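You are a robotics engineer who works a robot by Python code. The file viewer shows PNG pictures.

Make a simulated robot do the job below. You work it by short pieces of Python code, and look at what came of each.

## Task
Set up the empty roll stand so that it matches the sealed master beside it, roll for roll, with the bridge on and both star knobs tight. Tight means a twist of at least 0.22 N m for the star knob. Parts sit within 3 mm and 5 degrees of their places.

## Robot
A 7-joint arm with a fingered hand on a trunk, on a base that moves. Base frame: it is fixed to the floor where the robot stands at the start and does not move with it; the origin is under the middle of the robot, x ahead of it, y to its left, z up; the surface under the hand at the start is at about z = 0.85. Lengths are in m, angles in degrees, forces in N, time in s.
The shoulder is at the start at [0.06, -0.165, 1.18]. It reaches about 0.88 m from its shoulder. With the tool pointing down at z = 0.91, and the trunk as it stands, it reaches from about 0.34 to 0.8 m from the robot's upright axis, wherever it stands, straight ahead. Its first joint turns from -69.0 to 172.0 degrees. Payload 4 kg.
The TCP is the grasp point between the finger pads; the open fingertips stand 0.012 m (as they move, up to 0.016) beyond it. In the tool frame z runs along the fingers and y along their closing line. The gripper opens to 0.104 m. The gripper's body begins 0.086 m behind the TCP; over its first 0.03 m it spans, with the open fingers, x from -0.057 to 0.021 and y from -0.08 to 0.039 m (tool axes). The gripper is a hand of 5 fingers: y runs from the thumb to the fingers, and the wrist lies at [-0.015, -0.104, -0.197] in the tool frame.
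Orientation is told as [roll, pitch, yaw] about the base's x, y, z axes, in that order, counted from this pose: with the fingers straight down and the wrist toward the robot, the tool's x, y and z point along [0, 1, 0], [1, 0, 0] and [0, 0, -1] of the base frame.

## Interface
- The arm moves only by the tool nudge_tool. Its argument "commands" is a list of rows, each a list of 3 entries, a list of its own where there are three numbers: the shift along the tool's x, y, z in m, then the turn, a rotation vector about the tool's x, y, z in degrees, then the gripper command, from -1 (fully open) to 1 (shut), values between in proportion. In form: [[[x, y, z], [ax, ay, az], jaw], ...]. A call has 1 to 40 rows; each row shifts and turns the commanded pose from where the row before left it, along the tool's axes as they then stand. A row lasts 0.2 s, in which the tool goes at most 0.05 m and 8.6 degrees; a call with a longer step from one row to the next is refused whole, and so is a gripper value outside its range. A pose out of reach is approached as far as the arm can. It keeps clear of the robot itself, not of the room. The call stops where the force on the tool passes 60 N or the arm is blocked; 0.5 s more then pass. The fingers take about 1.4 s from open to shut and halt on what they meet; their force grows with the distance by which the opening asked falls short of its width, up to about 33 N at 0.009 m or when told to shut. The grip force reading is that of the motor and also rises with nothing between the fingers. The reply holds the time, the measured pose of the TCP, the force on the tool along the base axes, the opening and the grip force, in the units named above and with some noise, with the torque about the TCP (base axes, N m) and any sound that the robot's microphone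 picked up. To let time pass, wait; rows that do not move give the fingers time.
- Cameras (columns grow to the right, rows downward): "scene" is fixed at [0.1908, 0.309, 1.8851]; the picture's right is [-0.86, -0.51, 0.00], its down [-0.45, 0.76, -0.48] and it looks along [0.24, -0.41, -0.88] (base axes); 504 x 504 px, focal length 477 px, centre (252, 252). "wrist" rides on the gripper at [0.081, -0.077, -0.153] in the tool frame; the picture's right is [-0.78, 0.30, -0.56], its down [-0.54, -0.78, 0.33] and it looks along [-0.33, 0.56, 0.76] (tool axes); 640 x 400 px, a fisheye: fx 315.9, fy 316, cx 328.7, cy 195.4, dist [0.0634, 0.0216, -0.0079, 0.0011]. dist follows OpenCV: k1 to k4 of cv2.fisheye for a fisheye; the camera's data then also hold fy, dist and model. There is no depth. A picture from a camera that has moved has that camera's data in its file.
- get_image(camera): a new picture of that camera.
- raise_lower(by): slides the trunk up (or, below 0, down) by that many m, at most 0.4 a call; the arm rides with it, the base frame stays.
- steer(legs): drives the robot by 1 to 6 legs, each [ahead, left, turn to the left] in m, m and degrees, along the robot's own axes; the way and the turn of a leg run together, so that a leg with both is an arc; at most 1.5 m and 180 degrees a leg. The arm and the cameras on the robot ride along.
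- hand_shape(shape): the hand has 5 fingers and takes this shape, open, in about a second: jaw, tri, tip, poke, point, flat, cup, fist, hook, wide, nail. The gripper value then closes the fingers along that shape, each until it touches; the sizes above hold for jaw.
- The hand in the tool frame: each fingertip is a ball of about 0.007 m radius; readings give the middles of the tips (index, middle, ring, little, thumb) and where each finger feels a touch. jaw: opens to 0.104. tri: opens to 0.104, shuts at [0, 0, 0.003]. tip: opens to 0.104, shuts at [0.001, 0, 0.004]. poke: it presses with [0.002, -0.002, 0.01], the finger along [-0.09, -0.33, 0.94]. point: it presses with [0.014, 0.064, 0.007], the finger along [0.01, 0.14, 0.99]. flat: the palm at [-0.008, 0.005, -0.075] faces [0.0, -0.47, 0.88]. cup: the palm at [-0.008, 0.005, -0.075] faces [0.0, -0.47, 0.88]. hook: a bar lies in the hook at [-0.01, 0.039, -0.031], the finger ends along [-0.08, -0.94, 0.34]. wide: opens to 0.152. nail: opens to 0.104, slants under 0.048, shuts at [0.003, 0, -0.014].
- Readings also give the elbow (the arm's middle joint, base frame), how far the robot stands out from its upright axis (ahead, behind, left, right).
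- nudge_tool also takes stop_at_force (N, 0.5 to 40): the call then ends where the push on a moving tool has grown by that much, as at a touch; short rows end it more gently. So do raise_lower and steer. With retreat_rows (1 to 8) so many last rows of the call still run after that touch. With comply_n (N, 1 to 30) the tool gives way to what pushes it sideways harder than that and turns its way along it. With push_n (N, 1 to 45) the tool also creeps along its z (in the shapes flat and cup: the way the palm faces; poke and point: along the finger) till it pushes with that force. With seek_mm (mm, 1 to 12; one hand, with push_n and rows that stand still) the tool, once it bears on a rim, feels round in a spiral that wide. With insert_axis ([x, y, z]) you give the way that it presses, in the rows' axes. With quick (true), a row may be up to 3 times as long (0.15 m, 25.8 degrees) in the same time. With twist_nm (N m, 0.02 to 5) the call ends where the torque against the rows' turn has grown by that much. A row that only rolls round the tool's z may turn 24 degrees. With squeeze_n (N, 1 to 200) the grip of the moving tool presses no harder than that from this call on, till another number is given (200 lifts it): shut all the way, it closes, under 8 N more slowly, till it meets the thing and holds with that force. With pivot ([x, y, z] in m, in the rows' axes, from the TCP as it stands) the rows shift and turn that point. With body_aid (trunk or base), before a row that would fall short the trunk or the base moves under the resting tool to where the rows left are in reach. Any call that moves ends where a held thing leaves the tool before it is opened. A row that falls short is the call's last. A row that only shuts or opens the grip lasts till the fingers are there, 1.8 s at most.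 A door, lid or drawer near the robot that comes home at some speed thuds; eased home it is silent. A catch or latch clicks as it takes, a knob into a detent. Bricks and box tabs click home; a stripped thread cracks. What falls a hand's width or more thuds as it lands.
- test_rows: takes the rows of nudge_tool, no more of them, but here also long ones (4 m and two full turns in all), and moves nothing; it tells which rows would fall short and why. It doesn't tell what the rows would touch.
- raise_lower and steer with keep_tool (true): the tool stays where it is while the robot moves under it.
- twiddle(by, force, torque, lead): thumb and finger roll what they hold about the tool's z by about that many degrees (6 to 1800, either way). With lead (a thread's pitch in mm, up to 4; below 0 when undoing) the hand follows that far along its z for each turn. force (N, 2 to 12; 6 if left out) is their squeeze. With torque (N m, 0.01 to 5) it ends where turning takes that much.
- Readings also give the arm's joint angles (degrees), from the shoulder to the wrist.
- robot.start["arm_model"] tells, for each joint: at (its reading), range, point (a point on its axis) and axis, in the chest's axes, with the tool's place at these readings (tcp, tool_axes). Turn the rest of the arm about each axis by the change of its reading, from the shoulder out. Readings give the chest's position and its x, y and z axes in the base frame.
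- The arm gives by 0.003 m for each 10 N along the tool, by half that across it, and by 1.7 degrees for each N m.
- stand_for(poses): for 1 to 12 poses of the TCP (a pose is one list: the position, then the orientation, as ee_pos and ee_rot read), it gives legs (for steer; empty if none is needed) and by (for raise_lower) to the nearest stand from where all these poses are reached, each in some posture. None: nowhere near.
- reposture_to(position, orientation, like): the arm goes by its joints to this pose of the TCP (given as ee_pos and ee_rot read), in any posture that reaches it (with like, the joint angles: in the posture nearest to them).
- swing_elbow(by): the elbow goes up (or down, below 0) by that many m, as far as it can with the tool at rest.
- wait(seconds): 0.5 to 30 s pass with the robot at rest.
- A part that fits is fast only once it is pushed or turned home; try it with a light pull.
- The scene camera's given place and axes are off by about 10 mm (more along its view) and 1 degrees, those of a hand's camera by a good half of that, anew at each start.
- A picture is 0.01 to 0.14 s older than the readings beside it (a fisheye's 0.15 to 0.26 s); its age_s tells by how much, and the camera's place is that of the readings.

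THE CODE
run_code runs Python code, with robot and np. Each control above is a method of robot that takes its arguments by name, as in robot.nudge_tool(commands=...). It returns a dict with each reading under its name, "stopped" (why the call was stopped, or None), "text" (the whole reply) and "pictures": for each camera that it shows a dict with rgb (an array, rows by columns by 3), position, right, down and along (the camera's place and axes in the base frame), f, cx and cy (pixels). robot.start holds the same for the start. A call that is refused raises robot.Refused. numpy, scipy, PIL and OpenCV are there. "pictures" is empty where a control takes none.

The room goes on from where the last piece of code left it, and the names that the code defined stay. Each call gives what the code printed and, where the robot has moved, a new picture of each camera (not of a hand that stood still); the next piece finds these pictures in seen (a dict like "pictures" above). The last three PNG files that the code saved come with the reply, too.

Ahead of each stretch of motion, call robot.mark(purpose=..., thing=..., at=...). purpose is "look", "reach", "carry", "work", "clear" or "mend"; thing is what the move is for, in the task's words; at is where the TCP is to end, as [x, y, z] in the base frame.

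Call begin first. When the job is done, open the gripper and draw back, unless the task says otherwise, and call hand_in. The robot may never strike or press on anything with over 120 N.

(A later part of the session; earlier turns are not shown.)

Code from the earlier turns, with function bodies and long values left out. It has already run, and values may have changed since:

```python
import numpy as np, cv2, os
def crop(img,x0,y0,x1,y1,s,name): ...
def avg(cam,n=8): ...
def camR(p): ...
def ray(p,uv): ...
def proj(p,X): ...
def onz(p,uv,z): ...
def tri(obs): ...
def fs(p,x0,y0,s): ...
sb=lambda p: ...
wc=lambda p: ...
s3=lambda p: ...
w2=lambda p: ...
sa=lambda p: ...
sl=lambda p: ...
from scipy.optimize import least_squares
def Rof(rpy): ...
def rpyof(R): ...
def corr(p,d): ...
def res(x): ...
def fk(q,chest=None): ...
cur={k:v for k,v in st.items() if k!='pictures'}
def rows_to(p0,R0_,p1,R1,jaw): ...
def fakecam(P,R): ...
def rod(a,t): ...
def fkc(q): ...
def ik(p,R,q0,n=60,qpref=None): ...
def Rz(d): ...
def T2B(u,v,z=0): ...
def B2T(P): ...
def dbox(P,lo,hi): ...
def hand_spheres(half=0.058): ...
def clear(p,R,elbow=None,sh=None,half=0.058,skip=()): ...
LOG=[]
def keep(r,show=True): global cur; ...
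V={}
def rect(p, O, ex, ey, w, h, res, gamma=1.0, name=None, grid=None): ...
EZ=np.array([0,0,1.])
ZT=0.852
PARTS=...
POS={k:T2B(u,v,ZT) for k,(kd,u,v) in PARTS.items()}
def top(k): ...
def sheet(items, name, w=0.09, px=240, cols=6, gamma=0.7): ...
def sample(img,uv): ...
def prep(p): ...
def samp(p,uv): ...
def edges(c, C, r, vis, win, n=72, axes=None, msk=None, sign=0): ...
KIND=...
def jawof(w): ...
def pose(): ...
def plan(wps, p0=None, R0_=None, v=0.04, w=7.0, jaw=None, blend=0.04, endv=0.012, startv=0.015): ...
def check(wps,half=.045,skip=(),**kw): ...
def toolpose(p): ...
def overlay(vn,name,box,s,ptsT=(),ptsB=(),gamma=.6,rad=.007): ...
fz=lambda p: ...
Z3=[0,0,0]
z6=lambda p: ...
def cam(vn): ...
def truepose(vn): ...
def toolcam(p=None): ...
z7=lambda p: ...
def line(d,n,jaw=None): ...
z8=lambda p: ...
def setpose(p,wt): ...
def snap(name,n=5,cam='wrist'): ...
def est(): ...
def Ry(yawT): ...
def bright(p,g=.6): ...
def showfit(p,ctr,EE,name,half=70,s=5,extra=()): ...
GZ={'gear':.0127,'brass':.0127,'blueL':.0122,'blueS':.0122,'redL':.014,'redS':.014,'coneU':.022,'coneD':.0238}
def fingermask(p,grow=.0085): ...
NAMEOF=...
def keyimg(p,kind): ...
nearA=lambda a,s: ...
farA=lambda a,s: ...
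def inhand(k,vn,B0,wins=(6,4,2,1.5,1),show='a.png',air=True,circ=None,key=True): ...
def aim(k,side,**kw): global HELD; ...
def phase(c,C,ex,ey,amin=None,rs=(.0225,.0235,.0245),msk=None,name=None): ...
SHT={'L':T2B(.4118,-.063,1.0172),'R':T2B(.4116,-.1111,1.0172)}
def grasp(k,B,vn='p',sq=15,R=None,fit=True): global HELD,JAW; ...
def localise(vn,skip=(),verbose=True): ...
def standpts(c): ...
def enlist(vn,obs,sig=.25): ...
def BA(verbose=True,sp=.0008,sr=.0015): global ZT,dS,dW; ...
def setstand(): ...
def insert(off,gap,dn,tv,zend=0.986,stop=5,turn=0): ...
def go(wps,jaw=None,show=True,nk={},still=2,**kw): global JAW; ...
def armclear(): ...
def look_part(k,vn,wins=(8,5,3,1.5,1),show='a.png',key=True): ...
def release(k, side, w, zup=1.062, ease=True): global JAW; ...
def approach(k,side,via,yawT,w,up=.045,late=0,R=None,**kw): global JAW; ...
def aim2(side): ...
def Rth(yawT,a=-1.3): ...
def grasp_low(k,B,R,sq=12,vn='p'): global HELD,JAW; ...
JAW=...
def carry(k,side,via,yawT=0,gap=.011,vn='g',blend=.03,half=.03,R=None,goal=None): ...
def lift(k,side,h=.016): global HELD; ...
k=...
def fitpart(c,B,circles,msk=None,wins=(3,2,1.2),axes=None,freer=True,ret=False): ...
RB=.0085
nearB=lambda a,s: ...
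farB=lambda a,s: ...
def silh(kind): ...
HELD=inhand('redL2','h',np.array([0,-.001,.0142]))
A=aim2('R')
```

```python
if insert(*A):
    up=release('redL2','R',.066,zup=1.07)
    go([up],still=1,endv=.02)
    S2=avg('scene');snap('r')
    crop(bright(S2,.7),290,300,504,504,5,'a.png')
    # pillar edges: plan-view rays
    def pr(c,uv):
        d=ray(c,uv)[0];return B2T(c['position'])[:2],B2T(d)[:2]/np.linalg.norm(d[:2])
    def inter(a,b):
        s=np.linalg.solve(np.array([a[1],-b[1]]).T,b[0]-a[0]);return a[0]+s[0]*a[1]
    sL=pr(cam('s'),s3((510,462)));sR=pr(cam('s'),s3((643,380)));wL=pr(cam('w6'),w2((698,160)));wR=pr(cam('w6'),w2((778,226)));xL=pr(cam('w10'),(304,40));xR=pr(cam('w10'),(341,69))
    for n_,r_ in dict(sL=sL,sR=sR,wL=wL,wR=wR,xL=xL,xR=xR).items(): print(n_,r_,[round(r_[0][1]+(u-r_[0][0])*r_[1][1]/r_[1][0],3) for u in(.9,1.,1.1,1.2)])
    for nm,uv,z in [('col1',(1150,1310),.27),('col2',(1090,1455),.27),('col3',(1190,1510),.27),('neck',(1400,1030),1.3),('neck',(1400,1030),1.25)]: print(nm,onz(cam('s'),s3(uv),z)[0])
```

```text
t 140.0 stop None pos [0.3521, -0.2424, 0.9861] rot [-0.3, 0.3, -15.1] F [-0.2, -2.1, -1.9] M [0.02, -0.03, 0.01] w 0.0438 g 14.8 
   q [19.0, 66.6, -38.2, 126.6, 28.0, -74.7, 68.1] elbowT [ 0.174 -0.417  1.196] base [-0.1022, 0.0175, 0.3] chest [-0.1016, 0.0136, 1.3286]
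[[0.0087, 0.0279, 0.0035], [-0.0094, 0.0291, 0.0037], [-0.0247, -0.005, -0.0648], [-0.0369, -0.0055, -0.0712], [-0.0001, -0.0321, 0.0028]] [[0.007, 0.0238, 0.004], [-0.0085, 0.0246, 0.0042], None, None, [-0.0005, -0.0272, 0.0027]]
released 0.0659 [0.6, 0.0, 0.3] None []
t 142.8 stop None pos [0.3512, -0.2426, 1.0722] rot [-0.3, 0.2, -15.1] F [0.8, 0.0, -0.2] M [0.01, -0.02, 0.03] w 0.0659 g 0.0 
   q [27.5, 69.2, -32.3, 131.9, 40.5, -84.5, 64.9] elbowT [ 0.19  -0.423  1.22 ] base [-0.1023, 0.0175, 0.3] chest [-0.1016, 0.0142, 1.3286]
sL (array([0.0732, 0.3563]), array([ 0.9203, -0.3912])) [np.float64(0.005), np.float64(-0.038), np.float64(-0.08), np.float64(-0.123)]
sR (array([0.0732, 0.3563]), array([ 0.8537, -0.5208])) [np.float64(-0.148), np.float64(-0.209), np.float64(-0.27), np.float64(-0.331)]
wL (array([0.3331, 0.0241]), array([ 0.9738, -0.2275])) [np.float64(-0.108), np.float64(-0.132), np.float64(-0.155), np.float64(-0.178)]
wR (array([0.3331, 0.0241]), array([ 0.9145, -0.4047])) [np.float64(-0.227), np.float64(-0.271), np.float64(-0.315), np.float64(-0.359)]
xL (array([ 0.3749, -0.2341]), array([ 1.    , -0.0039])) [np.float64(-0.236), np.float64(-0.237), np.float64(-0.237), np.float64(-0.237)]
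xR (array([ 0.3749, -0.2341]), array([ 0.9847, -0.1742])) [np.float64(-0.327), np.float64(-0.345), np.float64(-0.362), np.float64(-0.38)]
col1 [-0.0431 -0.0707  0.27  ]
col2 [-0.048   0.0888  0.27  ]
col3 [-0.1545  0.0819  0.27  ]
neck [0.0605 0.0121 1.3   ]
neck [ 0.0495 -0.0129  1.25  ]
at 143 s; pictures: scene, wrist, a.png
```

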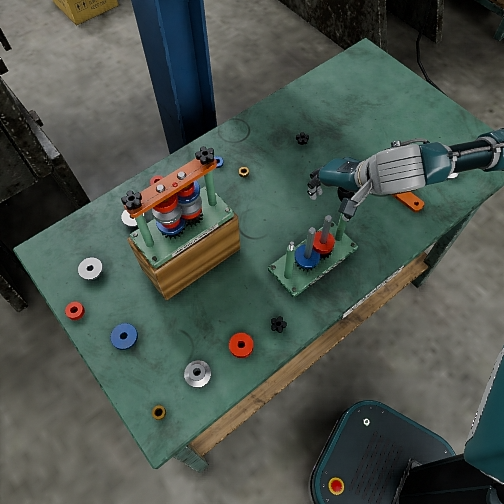

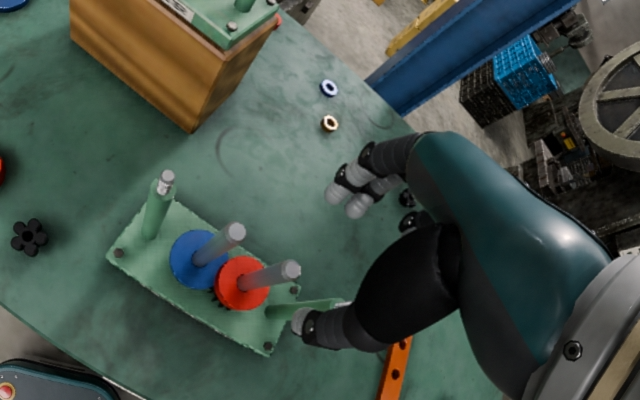

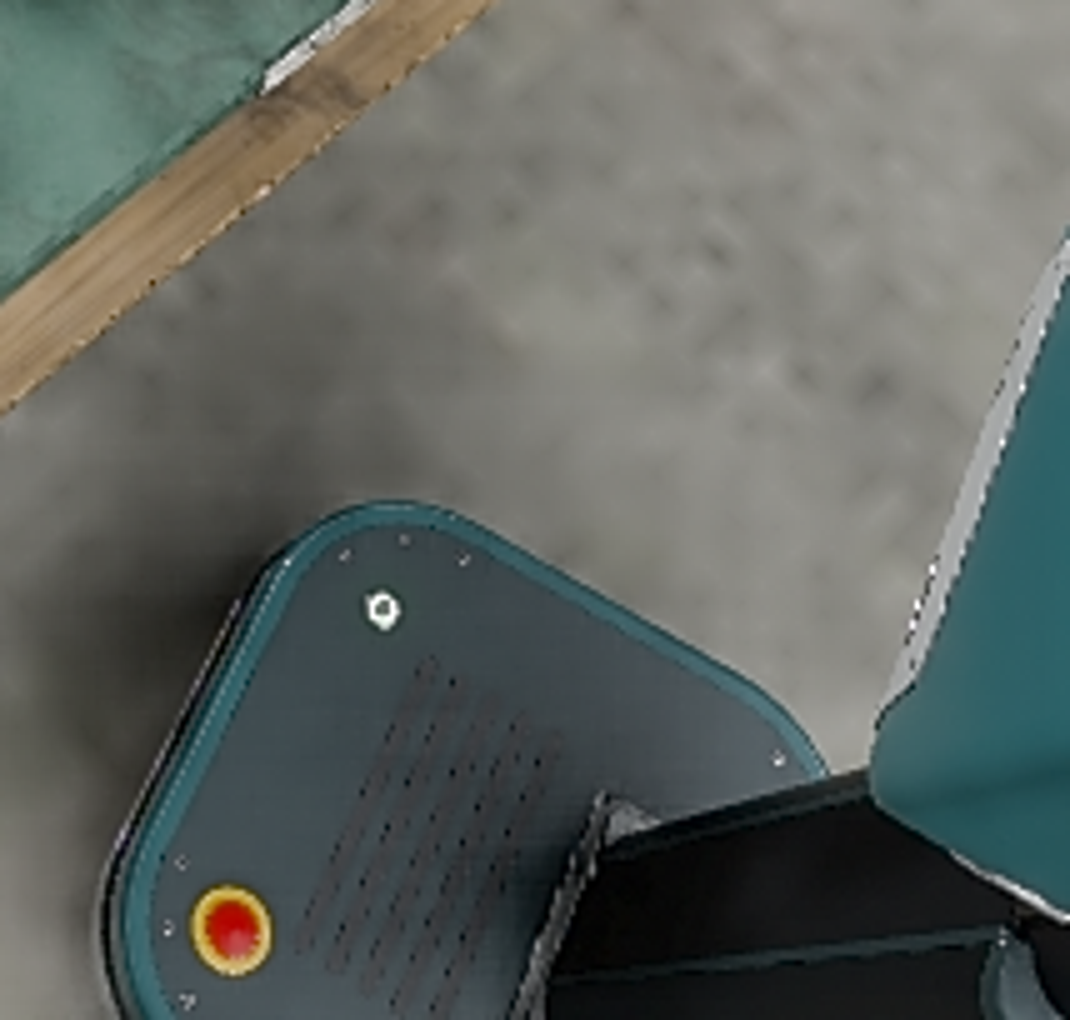

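```python
d1=ray(cam('s'),s3((1110,1265)))[0];d2=ray(cam('s'),(465,457))[0];s_=np.linalg.lstsq(np.array([d1,-d2]).T,np.array([.002,.002,1.181])-np.array([-.102,.0175,1.329]),rcond=None)[0];print('torso low corner at start',cam('s')['position']+d1*s_[0])
def steerT(du,dv,turn=0,**kw):
    d=Rz(-cur['robot x, y, heading'][2])@T2B(du,dv);r=keep(robot.steer(legs=[[float(d[0]),float(d[1]),turn]],**kw));print('TCP',B2T(cur['ee_pos']),'axis',B2T(cur['robot x, y, heading'][:2]+[0]));return r
k='redS2'
robot.mark(purpose='reach',thing='small red roll for the left shaft',at=[float(a) for a in POS[k]+[0,0,.0135]])
r=steerT(.252,-.04)
wps=[(T2B(.80,-.03,1.02),Ry(38)),(T2B(.845,.085,.96),Ry(40)),(POS[k]+[0,0,.06],Ry(40))]
check(wps,half=.04,blend=.05)
```

```text
torso low corner at start [0.1028 0.1126 1.0943]
t 148.8 stop stopped in leg 1: the robot was blocked (the scanner: something stands in the base's way); the commanded pose is now the measured one pos [0.5018, -0.3281, 1.071] rot [-0.3, 0.2, -15.1] F [0.4, -0.6, -0.2] M [-0.01, 0.0, 0.01] w 0.0661 g 0.2 
   q [27.5, 69.2, -32.3, 131.8, 40.4, -84.4, 64.8] elbowT [ 0.357 -0.45   1.218] base [0.0448, -0.0646, 0.2] chest [0.0473, -0.0693, 1.3289]
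TCP [ 0.5838 -0.1367  1.071 ] axis [ 0.0642 -0.0454  0.    ]
13 rows; clear ('mbridge', (0.04, 'cam')) ; would fall short: row 13 (row 13: the arm is stretched; short by 0.004 m and 0.0 degrees; the last pose is in reach with the trunk moved by -0.05 m; with body_aid the robot looks for a place from which the rows are in reach)
at 149 s; pictures: scene, wrist
```

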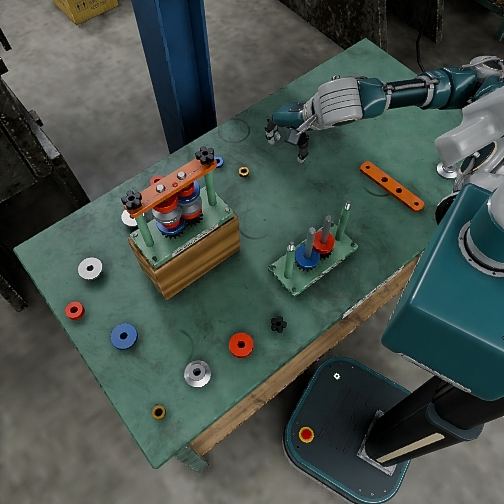

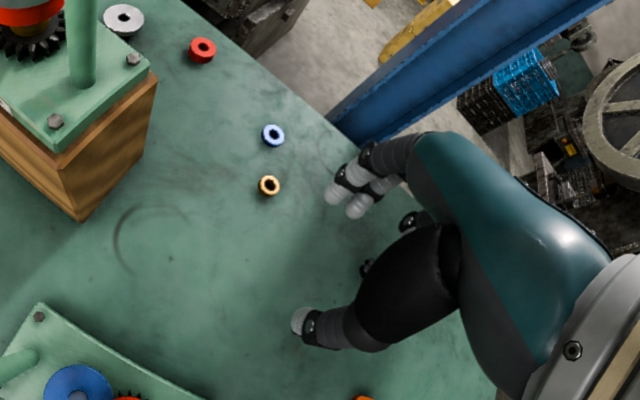

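```python
snap('w30',8);c=cam('w30')
for k_ in('redS2','white2','blueS1','brass2'):
    B,good=look_part(k_,'w30',wins=(4,3,1.5,1),show=None,key=k_!='white2');print(B2T(B))
    if k_ in('redS2','white2'): POS[k_]=B
def elbowpos(S,Wr,sw):
    d=Wr-S;L=np.linalg.norm(d);d/=L;L1,L2=.3406,.3205
    if L>L1+L2: return None,L
    a=(L1**2-L2**2+L*L)/(2*L);h=np.sqrt(L1**2-a*a);right=np.cross(d,EZ);right/=np.linalg.norm(right);upv=np.cross(right,d)
    return S+a*d+h*(np.cos(np.radians(sw))*right+np.sin(np.radians(sw))*upv),L
def evalreach(P,R,axis,head,zc,sws=(-35,-15,5)):
    S=np.array([axis[0],axis[1],zc])+Rz(head)@[.057,-.162,0];Wr=P+R@np.array([-.015,-.104,-.197]);out=[]
    for sw in sws:
        E,L=elbowpos(S,Wr,sw)
        if E is None: return round(L,3),None
        k_,(d_,l_)=clear(P,R,E,S,half=.04,skip=('plate',));out.append((k_,d_,l_))
    return round(L,3),out
ax=cur['robot x, y, heading'];P=POS['redS2']+[0,0,.0135]
for head in(0,15):
  for zc in(1.33,1.28,1.24):
    for yaw,pit in((15,0),(25,0),(35,0),(25,-5)):
        print(head,zc,yaw,pit,evalreach(P,Rth(yaw,pit),ax,head,zc))
```

```text
redS2 moved by [-2.7 -4.5  0. ] radii [20.7 20.7] 62 0.18
[0.8427 0.0845 0.8496]
white2 moved by [ 6.2 -2.3  0. ] radii [29.1  6.5] 144 0.13
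[0.7862 0.1937 0.8496]
blueS1 moved by [ 2.8 -0.7  0. ] radii [18. 18.] 72 0.22
[ 0.8034 -0.0831  0.8496]
brass2 moved by [-1.8 -0.4  0. ] radii [9.7 9.7] 52 0.22
[ 0.7244 -0.1184  0.8496]
0 1.33 15 0 (np.float64(0.671), None)
0 1.33 25 0 (np.float64(0.673), None)
0 1.33 35 0 (np.float64(0.679), None)
0 1.33 25 -5 (np.float64(0.662), None)
0 1.28 15 0 (np.float64(0.652), [('mbridge', 0.004, 'fore'), ('mbridge', 0.006, 'fore'), ('mbridge', 0.007, 'fore')])
0 1.28 25 0 (np.float64(0.655), [('mbridge', 0.015, 'fore'), ('mbridge', 0.018, 'fore'), ('mbridge', 0.019, 'fore')])
0 1.28 35 0 (np.float64(0.661), [('mbridge', 0.019, 'fore'), ('mbridge', 0.02, 'fore'), ('mbridge', 0.02, 'fore')])
0 1.28 25 -5 (np.float64(0.643), [('block', 0.01, 'fore'), ('block', 0.014, 'fore'), ('block', 0.017, 'fore')])
0 1.24 15 0 (np.float64(0.64), [('block', 0.005, 'fore'), ('block', 0.012, 'fore'), ('mbridge', 0.017, 'fore')])
0 1.24 25 0 (np.float64(0.642), [('block', 0.015, 'fore'), ('block', 0.022, 'fore'), ('block', 0.028, 'fore')])
0 1.24 35 0 (np.float64(0.648), [('block', 0.027, 'fore'), ('block', 0.032, 'fore'), ('block', 0.037, 'fore')])
0 1.24 25 -5 (np.float64(0.629), [('block', 0.01, 'fore'), ('block', 0.014, 'fore'), ('block', 0.018, 'fore')])
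15 1.33 15 0 (np.float64(0.634), [('mbridge', 0.012, 'fore'), ('mbridge', 0.017, 'fore'), ('mbridge', 0.019, 'fore')])
15 1.33 25 0 (np.float64(0.637), [('block', 0.023, 'fore'), ('block', 0.03, 'fore'), ('mbridge', 0.032, 'fore')])
15 1.33 35 0 (np.float64(0.643), [('block', 0.034, 'fore'), ('block', 0.04, 'fore'), ('mbridge', 0.041, 'fore')])
15 1.33 25 -5 (np.float64(0.627), [('block', 0.013, 'fore'), ('block', 0.018, 'fore'), ('block', 0.023, 'fore')])
15 1.28 15 0 (np.float64(0.615), [('block', 0.009, 'fore'), ('block', 0.019, 'fore'), ('block', 0.025, 'fore')])
15 1.28 25 0 (np.float64(0.618), [('block', 0.02, 'fore'), ('block', 0.029, 'fore'), ('block', 0.034, 'fore')])
15 1.28 35 0 (np.float64(0.624), [('block', 0.032, 'fore'), ('block', 0.041, 'fore'), ('block', 0.046, 'fore')])
15 1.28 25 -5 (np.float64(0.606), [('block', 0.012, 'fore'), ('block', 0.018, 'fore'), ('block', 0.023, 'fore')])
15 1.24 15 0 (np.float64(0.602), [('block', 0.006, 'fore'), ('block', 0.018, 'fore'), ('block', 0.024, 'fore')])
15 1.24 25 0 (np.float64(0.605), [('stand', 0.012, 'upper'), ('block', 0.029, 'fore'), ('block', 0.034, 'fore')])
15 1.24 35 0 (np.float64(0.611), [('stand', 0.016, 'upper'), ('block', 0.041, 'fore'), ('block', 0.046, 'fore')])
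15 1.24 25 -5 (np.float64(0.592), [('stand', -0.0, 'upper'), ('block', 0.018, 'fore'), ('block', 0.023, 'fore')])
at 149 s; pictures: none, as the robot has not moved
```

```python
k='redS2'
keep(robot.raise_lower(by=-0.10));print(armclear())
wps=[(T2B(.79,-.03,.96),Ry(35)),(T2B(.842,.07,.93),Ry(35))]
check(wps+[(POS[k]+[0,0,.0135],Ry(35))],half=.04,blend=.05)
rows,poses=plan(wps+[(POS[k]+[0,0,.0585],Ry(35))],blend=.05)
ax=cur['robot x, y, heading']
for P,R in poses[::2]: print(B2T(P).round(3),evalreach(P,R,ax,0,cur['chest position'][2]))
```

```text
t 150.6 stop None pos [0.5033, -0.3269, 0.9727] rot [-0.3, 0.2, -15.1] F [0.1, -0.5, 0.5] M [0.03, 0.0, 0.0] w 0.0661 g 0.1 
   q [27.4, 69.1, -32.4, 131.7, 40.2, -84.3, 64.8] elbowT [ 0.358 -0.448  1.122] base [0.0448, -0.0646, 0.2] chest [0.0472, -0.07, 1.2314]
('stand', (0.08, 'fore'))
13 rows; clear ('mbridge', (0.033, 'cam')) ; every row is in reach
[ 0.597 -0.129  0.972] (np.float64(0.33), [('stand', 0.051, 'fore'), ('stand', 0.081, 'fore'), ('mbridge', 0.09, 'cam')])
[ 0.655 -0.099  0.968] (np.float64(0.393), [('mbridge', 0.055, 'cam'), ('mbridge', 0.055, 'cam'), ('mbridge', 0.055, 'cam')])
[ 0.722 -0.065  0.964] (np.float64(0.47), [('mbridge', 0.036, 'cam'), ('mbridge', 0.036, 'cam'), ('mbridge', 0.036, 'cam')])
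[ 0.784 -0.025  0.958] (np.float64(0.546), [('mbridge', 0.038, 'cam'), ('mbridge', 0.038, 'cam'), ('mbridge', 0.038, 'cam')])
[0.823 0.034 0.941] (np.float64(0.598), [('stand', 0.034, 'upper'), ('mstack', 0.057, 'cam'), ('mstack', 0.057, 'cam')])
[0.842 0.078 0.918] (np.float64(0.632), [('stand', 0.041, 'upper'), ('mbridge', 0.054, 'fore'), ('mbridge', 0.055, 'fore')])
at 151 s; pictures: scene, wrist
```

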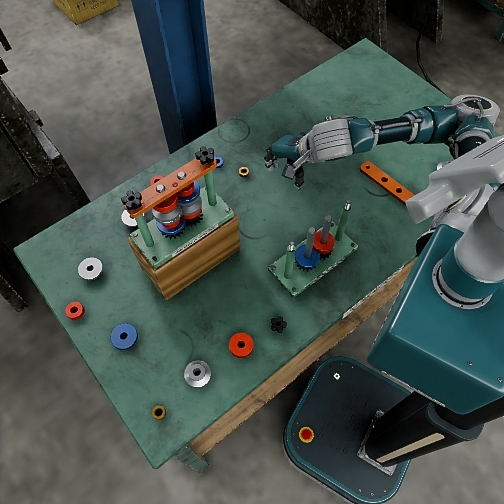

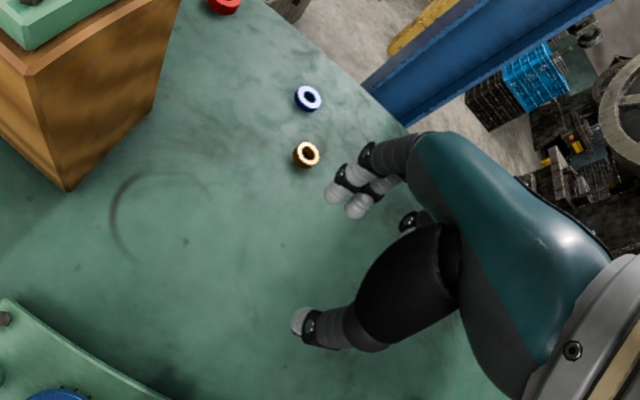

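```python
def swivel(r):
    S=np.array(r['chest position'])+Rz(r['robot x, y, heading'][2])@[.057,-.162,0];R=Rof(r['ee_rot']);Wr=np.array(r['ee_pos'])+R@np.array([-.015,-.104,-.197]);d=Wr-S;L=np.linalg.norm(d);d/=L
    right=np.cross(d,EZ);right/=np.linalg.norm(right);upv=np.cross(right,d);e=np.array(r['elbow'])-S
    return round(L,2),round(np.degrees(np.arctan2(d[1],d[0]))),round(np.degrees(np.arcsin(d[2]))),round(np.degrees(np.arctan2(e@upv,e@right)))
print(sorted({swivel(r) for r in LOG},key=lambda s:s[1]))
```

```text
[(np.float64(0.44), -70, -32, 40), (np.float64(0.46), -69, -36, 41), (np.float64(0.61), -58, -26, 14), (np.float64(0.59), -58, -22, 18), (np.float64(0.41), -48, -22, 28), (np.float64(0.37), -48, -4, 26), (np.float64(0.39), -48, -10, 32), (np.float64(0.4), -48, -13, 31), (np.float64(0.42), -48, -23, 28), (np.float64(0.39), -48, -14, 28), (np.float64(0.39), -48, -10, 33), (np.float64(0.41), -48, -21, 30), (np.float64(0.5), -45, -33, 17), (np.float64(0.48), -45, -29, 20), (np.float64(0.58), -44, -15, -13), (np.float64(0.62), -44, -26, -15), (np.float64(0.6), -44, -22, -12), (np.float64(0.6), -42, -23, -13), (np.float64(0.62), -42, -26, -15), (np.float64(0.62), -42, -26, -16), (np.float64(0.62), -41, -26, -15), (np.float64(0.62), -41, -24, -15), (np.float64(0.62), -41, -26, -14), (np.float64(0.53), -34, -25, -10), (np.float64(0.56), -33, -29, -11), (np.float64(0.61), -24, -26, -27), (np.float64(0.58), -24, -23, -26), (np.float64(0.32), -21, -32, 2), (np.float64(0.32), -19, -13, -9), (np.float64(0.32), -19, -16, -9), (np.float64(0.34), -19, -26, -7), (np.float64(0.34), -17, -25, -8), (np.float64(0.33), -17, -26, -9), (np.float64(0.32), -17, -17, -11), (np.float64(0.31), -16, -17, -12), (np.float64(0.31), -16, -11, -15), (np.float64(0.31), -16, -17, -11),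 (np.float64(0.34), -16, -26, -12), (np.float64(0.34), -16, -26, -9), (np.float64(0.31), -15, -11, -15), (np.float64(0.34), -15, -25, -12), (np.float64(0.48), -14, -35, -18), (np.float64(0.45), -14, -31, -19), (np.float64(0.34), -8, -26, -18), (np.float64(0.32), -8, -17, -20), (np.float64(0.42), -1, 37, -30), (np.float64(0.42), -1, 38, -30)]
at 151 s; pictures: none, as the robot has not moved
```

```python
wps=[(T2B(.78,-.035,1.02),Ry(35)),(T2B(.843,.075,1.0),Ry(35)),(POS[k]+[0,0,.10],Ry(35))]
rows,poses=plan(wps,blend=.05)
for P,R in poses[3::2]+[(POS[k]+[0,0,.0585],Ry(35)),(POS[k]+[0,0,.0135],Ry(35))]: print(B2T(P).round(3),evalreach(P,R,ax,0,cur['chest position'][2],sws=(-75,-50,-25)))
if check(wps,half=.04,blend=.05):
    go(wps,jaw=jawof(.058),blend=.05);print(armclear(),swivel(cur));snap('p');B,good=look_part(k,'p',show='c.png')
```

```text
[ 0.685 -0.084  0.997] (np.float64(0.423), [('stand', -0.035, 'fore'), ('stand', 0.039, 'fore'), ('mbridge', 0.046, 'cam')])
[ 0.749 -0.05   1.012] (np.float64(0.498), [('stand', -0.041, 'upper'), ('mbridge', 0.034, 'cam'), ('mbridge', 0.034, 'cam')])
[ 0.799 -0.002  1.014] (np.float64(0.559), [('stand', -0.017, 'upper'), ('stand', 0.024, 'upper'), ('mbridge', 0.04, 'cam')])
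[0.835 0.061 1.002] (np.float64(0.61), [('stand', 0.018, 'upper'), ('stand', 0.042, 'upper'), ('mstack', 0.063, 'cam')])
[0.843 0.082 0.961] (np.float64(0.627), [('stand', 0.019, 'upper'), ('stand', 0.038, 'upper'), ('mbridge', 0.051, 'fore')])
[0.843 0.085 0.908] (np.float64(0.636), [('stand', 0.008, 'upper'), ('stand', 0.025, 'upper'), ('mbridge', 0.047, 'fore')])
[0.843 0.085 0.863] (np.float64(0.646), [('stand', 0.006, 'upper'), ('stand', 0.018, 'upper'), ('block', 0.029, 'fore')])
13 rows; clear ('mbridge', (0.034, 'cam')) ; every row is in reach
t 153.8 stop None pos [0.8216, -0.2103, 0.9458] rot [0.0, -0.1, 15.0] F [-0.6, 0.4, 0.2] M [0.0, -0.01, -0.01] w 0.0574 g 0.2 
   q [65.8, 18.8, -44.5, 47.9, 46.8, -61.6, 1.6] elbowT [ 0.5   -0.165  1.109] base [0.0448, -0.0646, 0.2] chest [0.051, -0.0686, 1.2319]
('stand', (0.038, 'upper')) (np.float64(0.62), -2, -8, -42)
redS2 moved by [-1.4 -1.5  0. ] radii [20.5 20.5] 69 0.12
at 154 s; pictures: scene, wrist, c.png
```

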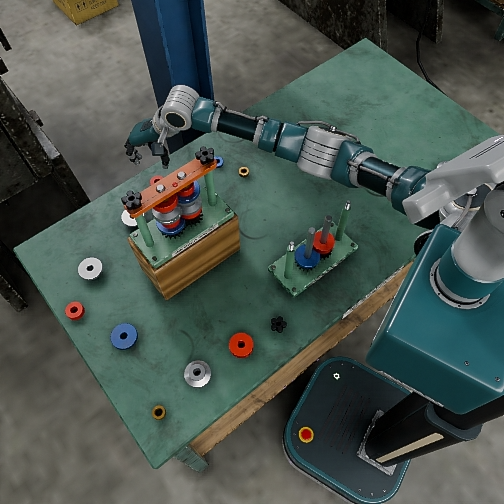

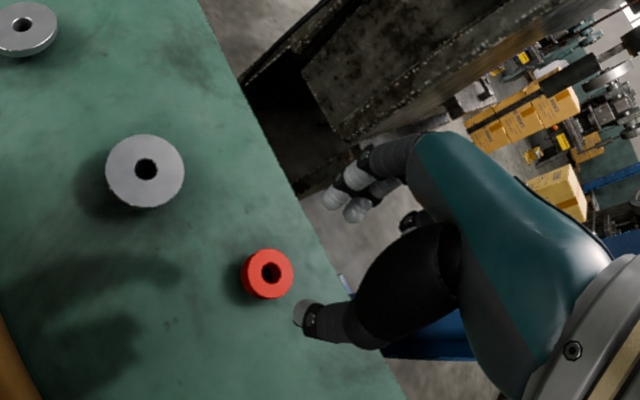

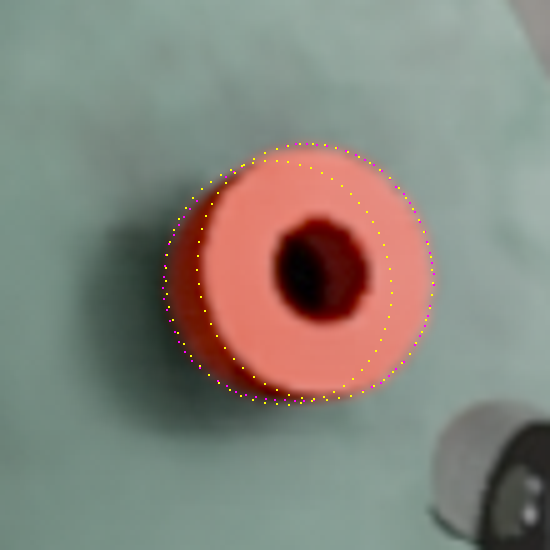

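```python
V['w31']=V['p'];Bw,_=look_part('white2','p',wins=(4,3,1.5,1),show=None,key=False);POS['white2']=Bw;print(B2T(Bw))
GZ['redS']=.0142
if grasp(k,B,sq=14,R=Ry(35)):
    print(armclear(),swivel(cur));HELD=inhand(k,'g',HELD,air=False)
    t,R_=toolpose(V['g'])
    wps=[(t*[1,1,0]+[0,0,1.03],Ry(35)),(T2B(.78,-.04,1.06),Ry(32)),(T2B(.60,-.10,1.075),Ry(5))]
    rows,poses=plan(wps,blend=.06,p0=t,R0_=R_)
    print(min(min(o[1] for o in evalreach(P,R,ax,0,1.232,sws=(-45,-20))[1]) for P,R in poses))
    if check(wps,half=.03,blend=.06,p0=t,R0_=R_):
        robot.mark(purpose='carry',thing='small red roll onto the left shaft',at=[float(a) for a in SHT['L']-[0,0,.032]])
        go(wps,blend=.06,p0=t,R0_=R_,still=0,startv=.008,endv=.02);print(cur['touch'],armclear(),swivel(cur))
```

```text
white2 moved by [-0.8 -0.8  0. ] radii [28.9  7.6] 143 0.18
[0.7854 0.1929 0.8496]
t 158.1 stop None pos [0.8189, -0.2097, 0.8641] rot [0.1, 0.0, 15.0] F [0.1, 0.4, 0.4] M [0.0, -0.01, -0.03] w 0.0303 g 13.9 
   q [61.1, 15.6, -44.2, 39.7, 46.2, -51.9, -2.5] elbowT [ 0.483 -0.149  1.085] base [0.0448, -0.0646, 0.2] chest [0.051, -0.0684, 1.2319]
[[0.0085, 0.0208, 0.0044], [-0.0079, 0.0219, 0.0043], [-0.0256, -0.0043, -0.0649], [-0.0372, -0.0065, -0.0691], [0.0001, -0.0247, 0.0028]] [[0.0068, 0.0169, 0.0045], [-0.008, 0.0173, 0.0047], None, None, [-0.0002, -0.0203, 0.0029]]
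('stand', (0.014, 'upper')) (np.float64(0.64), -2, -16, -44)
redS2 in hand [-0.3 -1.6 14.5] radii [20.3 20.3] [19, 25] 0.12
0.023
15 rows; clear ('mbridge', (0.033, 'cam')) ; every row is in reach
t 162.0 stop None pos [0.5261, -0.2961, 1.0761] rot [-0.2, 0.1, -14.9] F [-0.6, -0.2, -1.1] M [0.01, 0.0, -0.03] w 0.03 g 13.8 
   q [49.7, 58.2, -32.6, 129.0, 49.9, -104.5, 60.5] elbowT [ 0.423 -0.394  1.119] base [0.0448, -0.0646, 0.2] chest [0.0481, -0.0697, 1.2293]
[[0.0065, 0.0171, 0.0031], [-0.0081, 0.0179, 0.0041], None, None, [0.0007, -0.0201, 0.0028]] ('mbridge', (0.073, 'cam')) (np.float64(0.32), -9, 8, -28)
at 162 s; pictures: scene, wrist, a.png
```

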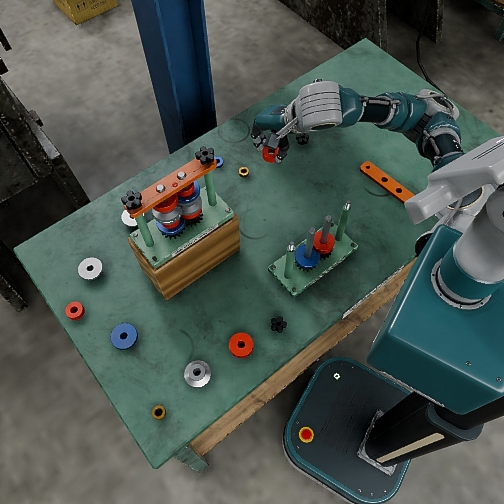

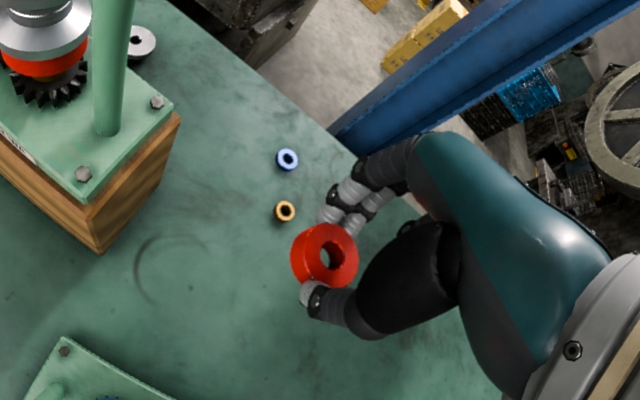

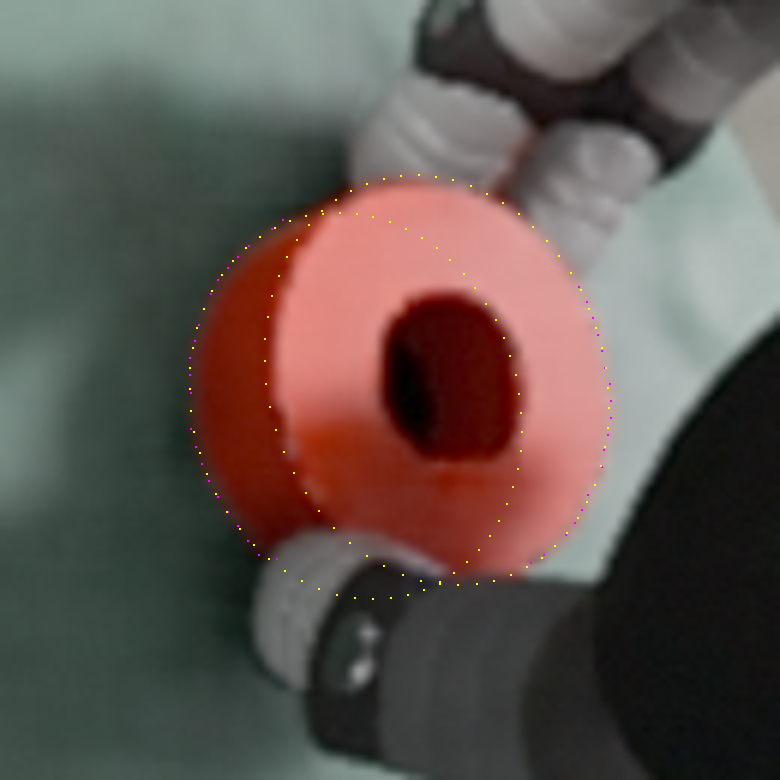

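```python
steerT(-.187,.033)
if carry(k,'L',[],yawT=5,vn=None): A=aim(k,'L')
```

```text
t 164.0 stop None pos [0.36, -0.1989, 1.0756] rot [-0.2, 0.0, -14.8] F [-0.1, 0.3, -0.5] M [0.0, -0.01, -0.03] w 0.03 g 13.8 
   q [49.7, 58.2, -32.6, 129.0, 49.8, -104.5, 60.4] elbowT [ 0.231 -0.358  1.122] base [-0.1198, 0.0302, 0.3] chest [-0.1182, 0.0266, 1.2292]
TCP [ 0.4063 -0.0638  1.0756] axis [-0.1229 -0.0126  0.    ]
4 rows; clear ('stand', (0.012, 'hand')) ; every row is in reach
t 165.5 stop None pos [0.3682, -0.1994, 1.0467] rot [-0.1, 0.1, -14.8] F [-0.3, 0.4, -1.0] M [-0.01, 0.03, -0.05] w 0.0303 g 14.3 
   q [45.6, 58.5, -34.2, 128.3, 46.0, -100.2, 60.7] elbowT [ 0.223 -0.364  1.111] base [-0.1202, 0.0304, 0.3] chest [-0.1182, 0.0266, 1.2292]
[[0.0083, 0.0213, 0.0034], [-0.0092, 0.0226, 0.0033], [-0.0249, -0.0042, -0.0647], [-0.0372, -0.0065, -0.0691], [0.0004, -0.0249, 0.0031]] [[0.0075, 0.0171, 0.0043], [-0.0075, 0.018, 0.0034], None, None, [0.0002, -0.0193, 0.0029]]
localise {'m_e_postLtop': [-0.0, 0.1], 'm_e_scrBL': [-0.1, -0.0], 'm_e_scrFL': [0.1, -0.3], 'e_scrFR': [0.0, 0.0]} shift [-0.9  0.1 -1.6]
redS2 in hand [-1.1 -1.5 14.5] radii [20.2 20.2  8.5  8.5] [19, 21, 18, 18] 0.19
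gap 11.3 offset [-0.2 -0.2  0. ] tilt [ -0.05   0.05 -14.79]
at 166 s; pictures: scene, wrist, a.png
```

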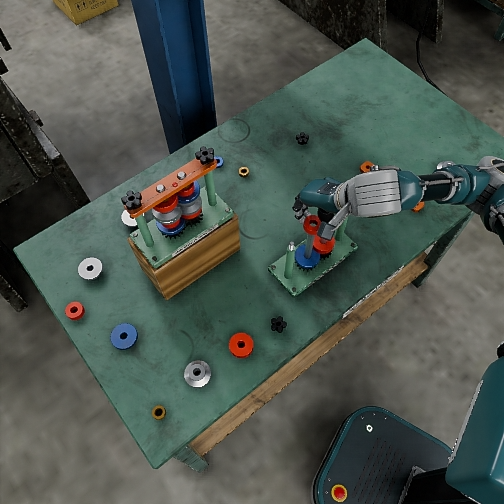

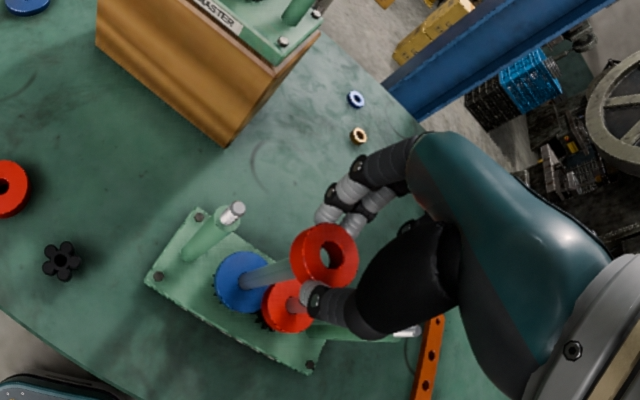

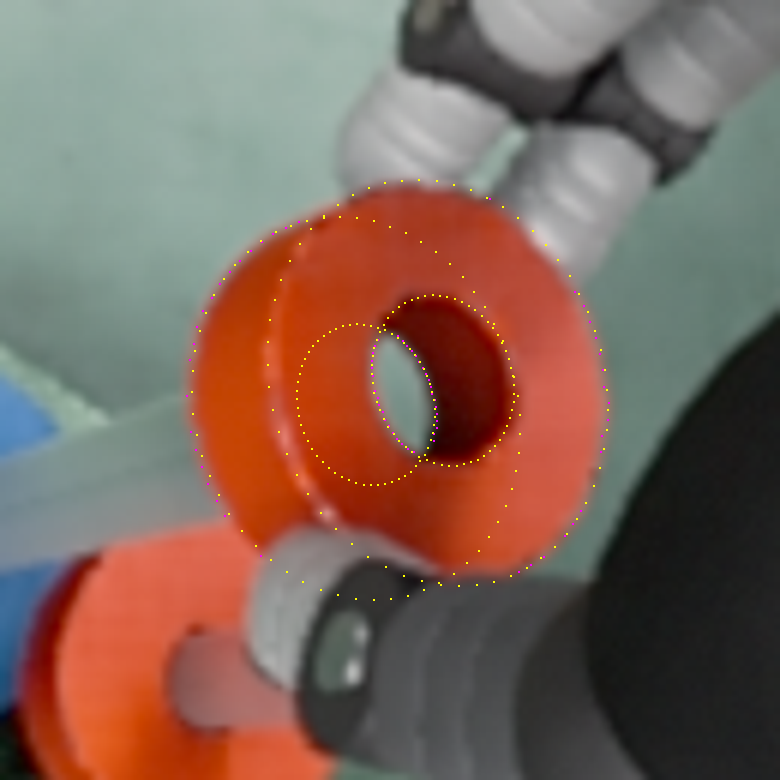

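```python
if insert(*A):
    up=release('redS2','L',.052,zup=1.07)
    k='steel2';B,good=approach(k,'R',[up,(T2B(.39,-.47,1.05),Ry(-18))],-22,.048,late=3,blend=.03)
    print(good);B2,g2=look_part(k,'p',key=False,show='a.png');crop(bright(V['p']),220,190,370,340,6,'b.png')
```

```text
t 168.7 stop None pos [0.3669, -0.2012, 0.9844] rot [-0.2, 0.1, -14.8] F [0.1, -0.9, -0.6] M [0.03, 0.03, 0.05] w 0.0309 g 13.9 
   q [37.0, 59.5, -36.9, 127.7, 38.6, -92.1, 62.5] elbowT [ 0.203 -0.368  1.092] base [-0.1201, 0.0304, 0.3] chest [-0.1181, 0.0264, 1.2292]
[[0.0083, 0.0213, 0.0034], [-0.0092, 0.0226, 0.0033], [-0.0249, -0.0042, -0.0647], [-0.0372, -0.0065, -0.0691], [0.0004, -0.0249, 0.0031]] [[0.0071, 0.0167, 0.0031], [-0.0085, 0.0173, 0.0042], None, None, [-0.0002, -0.0205, 0.003]]
released 0.0521 [-0.6, -0.8, -1.2] None []
19 rows ('stand', (0.022, 'hand')) every row is in reach
t 175.3 stop None pos [0.1738, -0.6473, 0.9195] rot [0.5, 0.0, -42.1] F [-0.4, 0.5, 0.2] M [0.03, 0.03, -0.03] w 0.0484 g 0.3 
   q [36.0, 113.5, -81.4, 92.5, 78.3, -14.9, 45.6] elbowT [ 0.038 -0.468  1.325] base [-0.1201, 0.0304, 0.3] chest [-0.1203, 0.0261, 1.2286]
arm ('stand', (0.242, 'cam'))
steel2 moved by [ 3.8 -0.1  0. ] radii [29. 29.] 45 0.29
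True
steel2 moved by [3.4 0.5 0. ] radii [29.3 29.3  7.7] 117 0.28
at 175 s; pictures: scene, wrist, c.png, a.png, b.png
```

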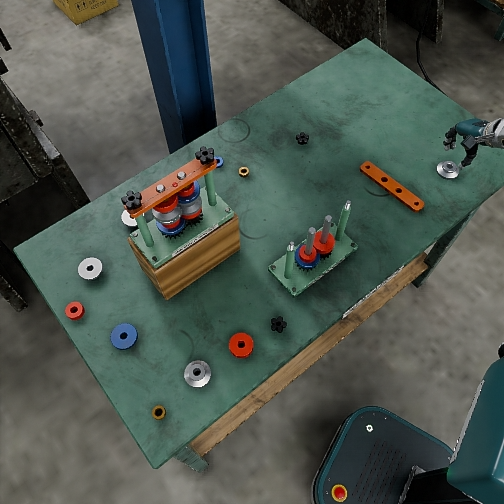

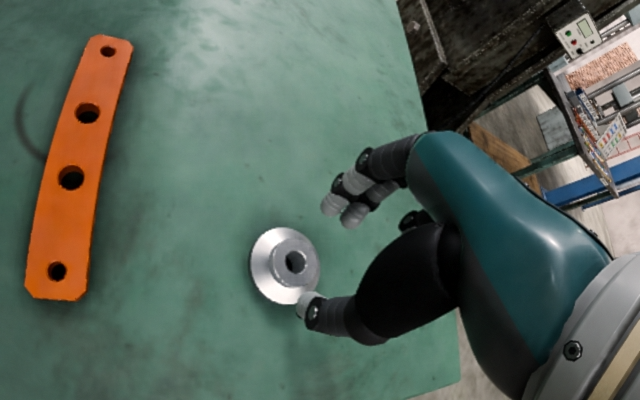

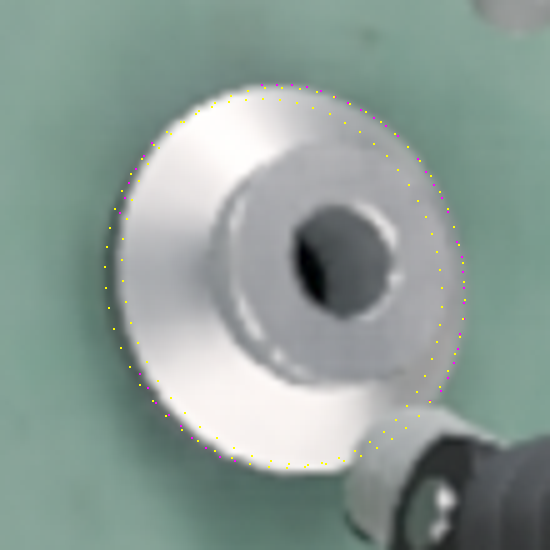

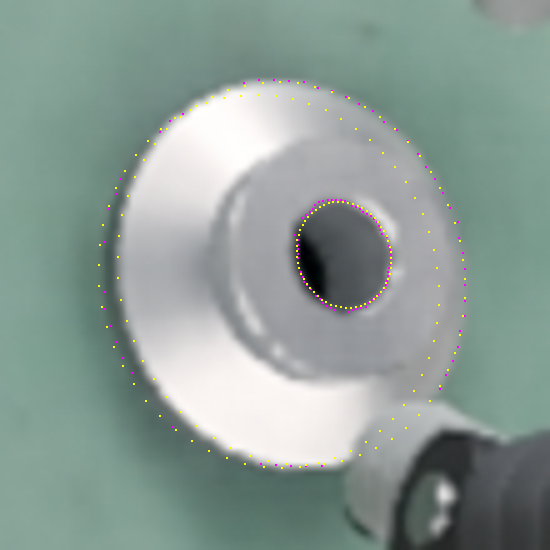

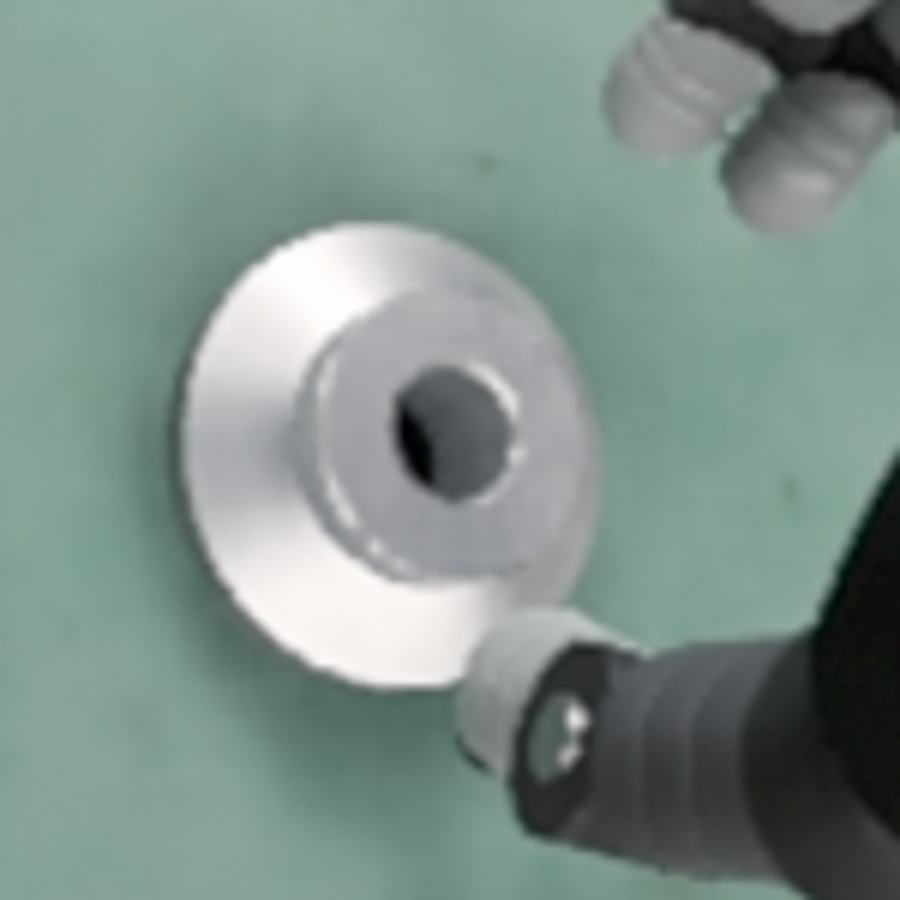

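```python
V['wbr']=V['p']
KIND['coneD']['c']=[(.029,.008,'all'),(.0078,.0215,'all',1)];KIND['coneU']['c']=[(.029,.0217,'all'),(.0078,.0215,'all',1)]
B,good=look_part(k,'p',key=False,show=None,wins=(5,3,1.5,1))
def grasp_touch(k,B,R,z0,sq=12,push=5,stop=3.5,travel=.009,vn='p',zb=.011):
    global JAW,HELD
    t,R_=toolpose(V[vn]);G=np.array([B[0],B[1],ZT+z0])+R@np.array([0,.001,0]);dn=R.T@[0,0,-1.]
    rows,_=plan([(G,R)],p0=t,R0_=R_,v=.022,endv=.005)
    keep(robot.nudge_tool(commands=rows),False)
    r=keep(robot.nudge_tool(commands=line(dn*travel,int(round(travel/.001))),stop_at_force=stop));print(r['fingertips'],r.get('touch'))
    if r['stopped'] is None: print('no touch');return False
    JAW=1.;r=keep(robot.nudge_tool(commands=[[Z3,Z3,1.0]]*4,squeeze_n=sq,push_n=push));print(r['fingertips'],r.get('touch'))
    snap('g');ft=np.array(cur['fingertips']);HELD=np.array([0,((ft[0,1]+ft[1,1])/2+ft[4,1])/2+.001,zb if zb else cur['ee_pos'][2]-ZT])
    tch=cur.get('touch') or [None]*5
    return all(tch[i] is not None for i in(0,1,4)) and cur['grasp_force']>.85*sq
ok=grasp_touch(k,B,Ry(-22),.026,sq=18,push=4,stop=2.5,zb=None);print(ok,HELD)
HELD=inhand(k,'g',HELD,circ=KIND['coneD']['c'],key=False)
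```

```text
steel2 moved by [3.3 0.6 0. ] radii [29.5  7.9] 134 0.21
t 179.2 stop stopped in row 9: the force on the tool changed by as much as was asked; the commanded pose now lies on the row's line, as far along as the tool got pos [0.1737, -0.6511, 0.8668] rot [-0.1, -0.2, -42.1] F [0.4, -0.4, 1.9] M [0.05, 0.05, 0.02] w 0.0484 g 0.1 
   q [40.3, 106.9, -89.0, 87.9, 62.9, -12.4, 58.8] elbowT [ 0.058 -0.476  1.29 ] base [-0.1201, 0.0304, 0.3] chest [-0.1205, 0.0265, 1.2286]
[[0.0086, 0.0309, 0.0043], [-0.0082, 0.0316, 0.0035], [-0.0254, -0.0076, -0.0556], [-0.0369, -0.0077, -0.0619], [-0.001, -0.0319, 0.0032]] [None, None, None, None, [0.0003, -0.0285, 0.0075]]
t 180.7 stop None pos [0.1745, -0.6522, 0.8686] rot [0.0, -0.3, -42.2] F [-1.7, 1.2, 5.0] M [0.05, 0.03, 0.01] w 0.04 g 0.1 
   q [40.0, 106.9, -88.7, 87.8, 63.5, -12.4, 58.4] elbowT [ 0.058 -0.476  1.29 ] base [-0.1202, 0.0304, 0.3] chest [-0.1221, 0.0271, 1.2276]
[[0.0079, 0.0295, 0.0037], [-0.0081, 0.03, 0.0042], [-0.0254, -0.0076, -0.0556], [-0.0369, -0.0077, -0.0619], [-0.0004, -0.0276, 0.0036]] [[0.0078, 0.0271, 0.0104], [-0.0066, 0.0276, 0.011], None, None, [0.0003, -0.0247, 0.0085]]
False [0.     0.0021 0.019 ]
steel2 in hand [ 0.5 -0.1 19. ] radii [29.4  8.1] [47, 49] 0.22
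at 181 s; pictures: scene, wrist, a.png
```

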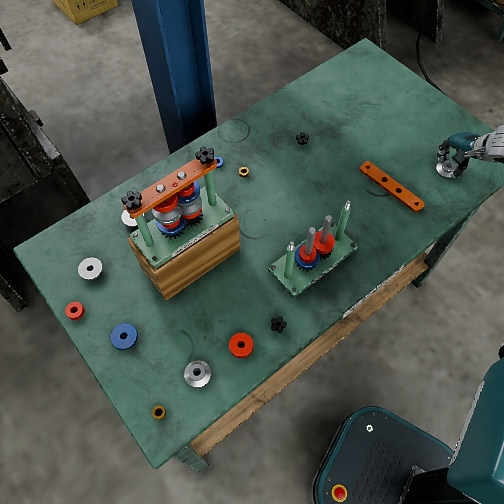

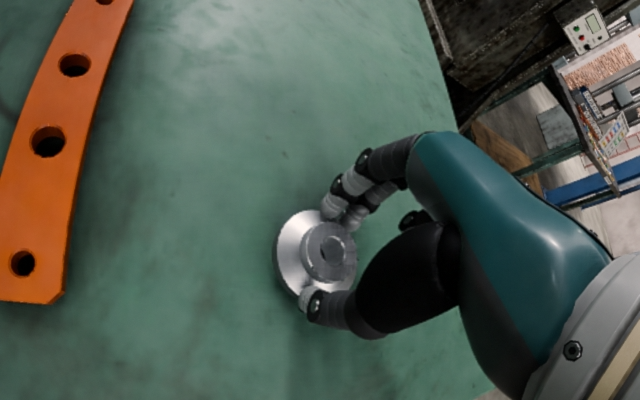

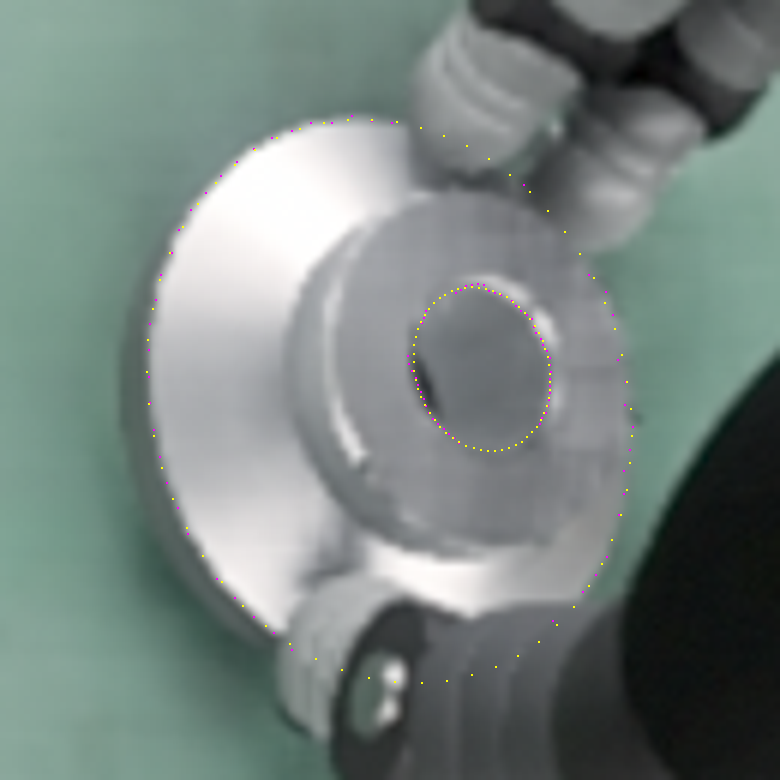

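```python
r=keep(robot.nudge_tool(commands=line([0,0,-.004],2)+[[Z3,Z3,1.0]]*4,squeeze_n=18));print(r['fingertips'],r.get('touch'))
snap('g');HELD=inhand(k,'g',np.array([0,-.001,cur['ee_pos'][2]-ZT]),circ=KIND['coneD']['c'],key=False)
```

```text
t 182.6 stop None pos [0.1755, -0.6523, 0.8725] rot [-0.1, -0.6, -42.1] F [-0.9, 1.0, 3.3] M [-0.13, -0.08, 0.0] w 0.034 g 17.9 
   q [40.0, 107.3, -88.4, 88.0, 63.4, -12.4, 58.3] elbowT [ 0.058 -0.476  1.291] base [-0.1201, 0.0304, 0.3] chest [-0.1217, 0.027, 1.2276]
[[0.0081, 0.0262, 0.0031], [-0.0092, 0.0252, 0.003], [-0.0248, -0.007, -0.0596], [-0.0359, -0.0076, -0.0654], [-0.0001, -0.018, 0.0021]] [[0.0071, 0.0207, 0.0025], [-0.0052, 0.023, 0.0105], None, None, [0.0025, -0.0156, 0.0042]]
steel2 in hand [ 1.7  3.6 22.9] radii [29.5  8. ] [45, 56] 0.21
at 183 s; pictures: scene, wrist, a.png
```

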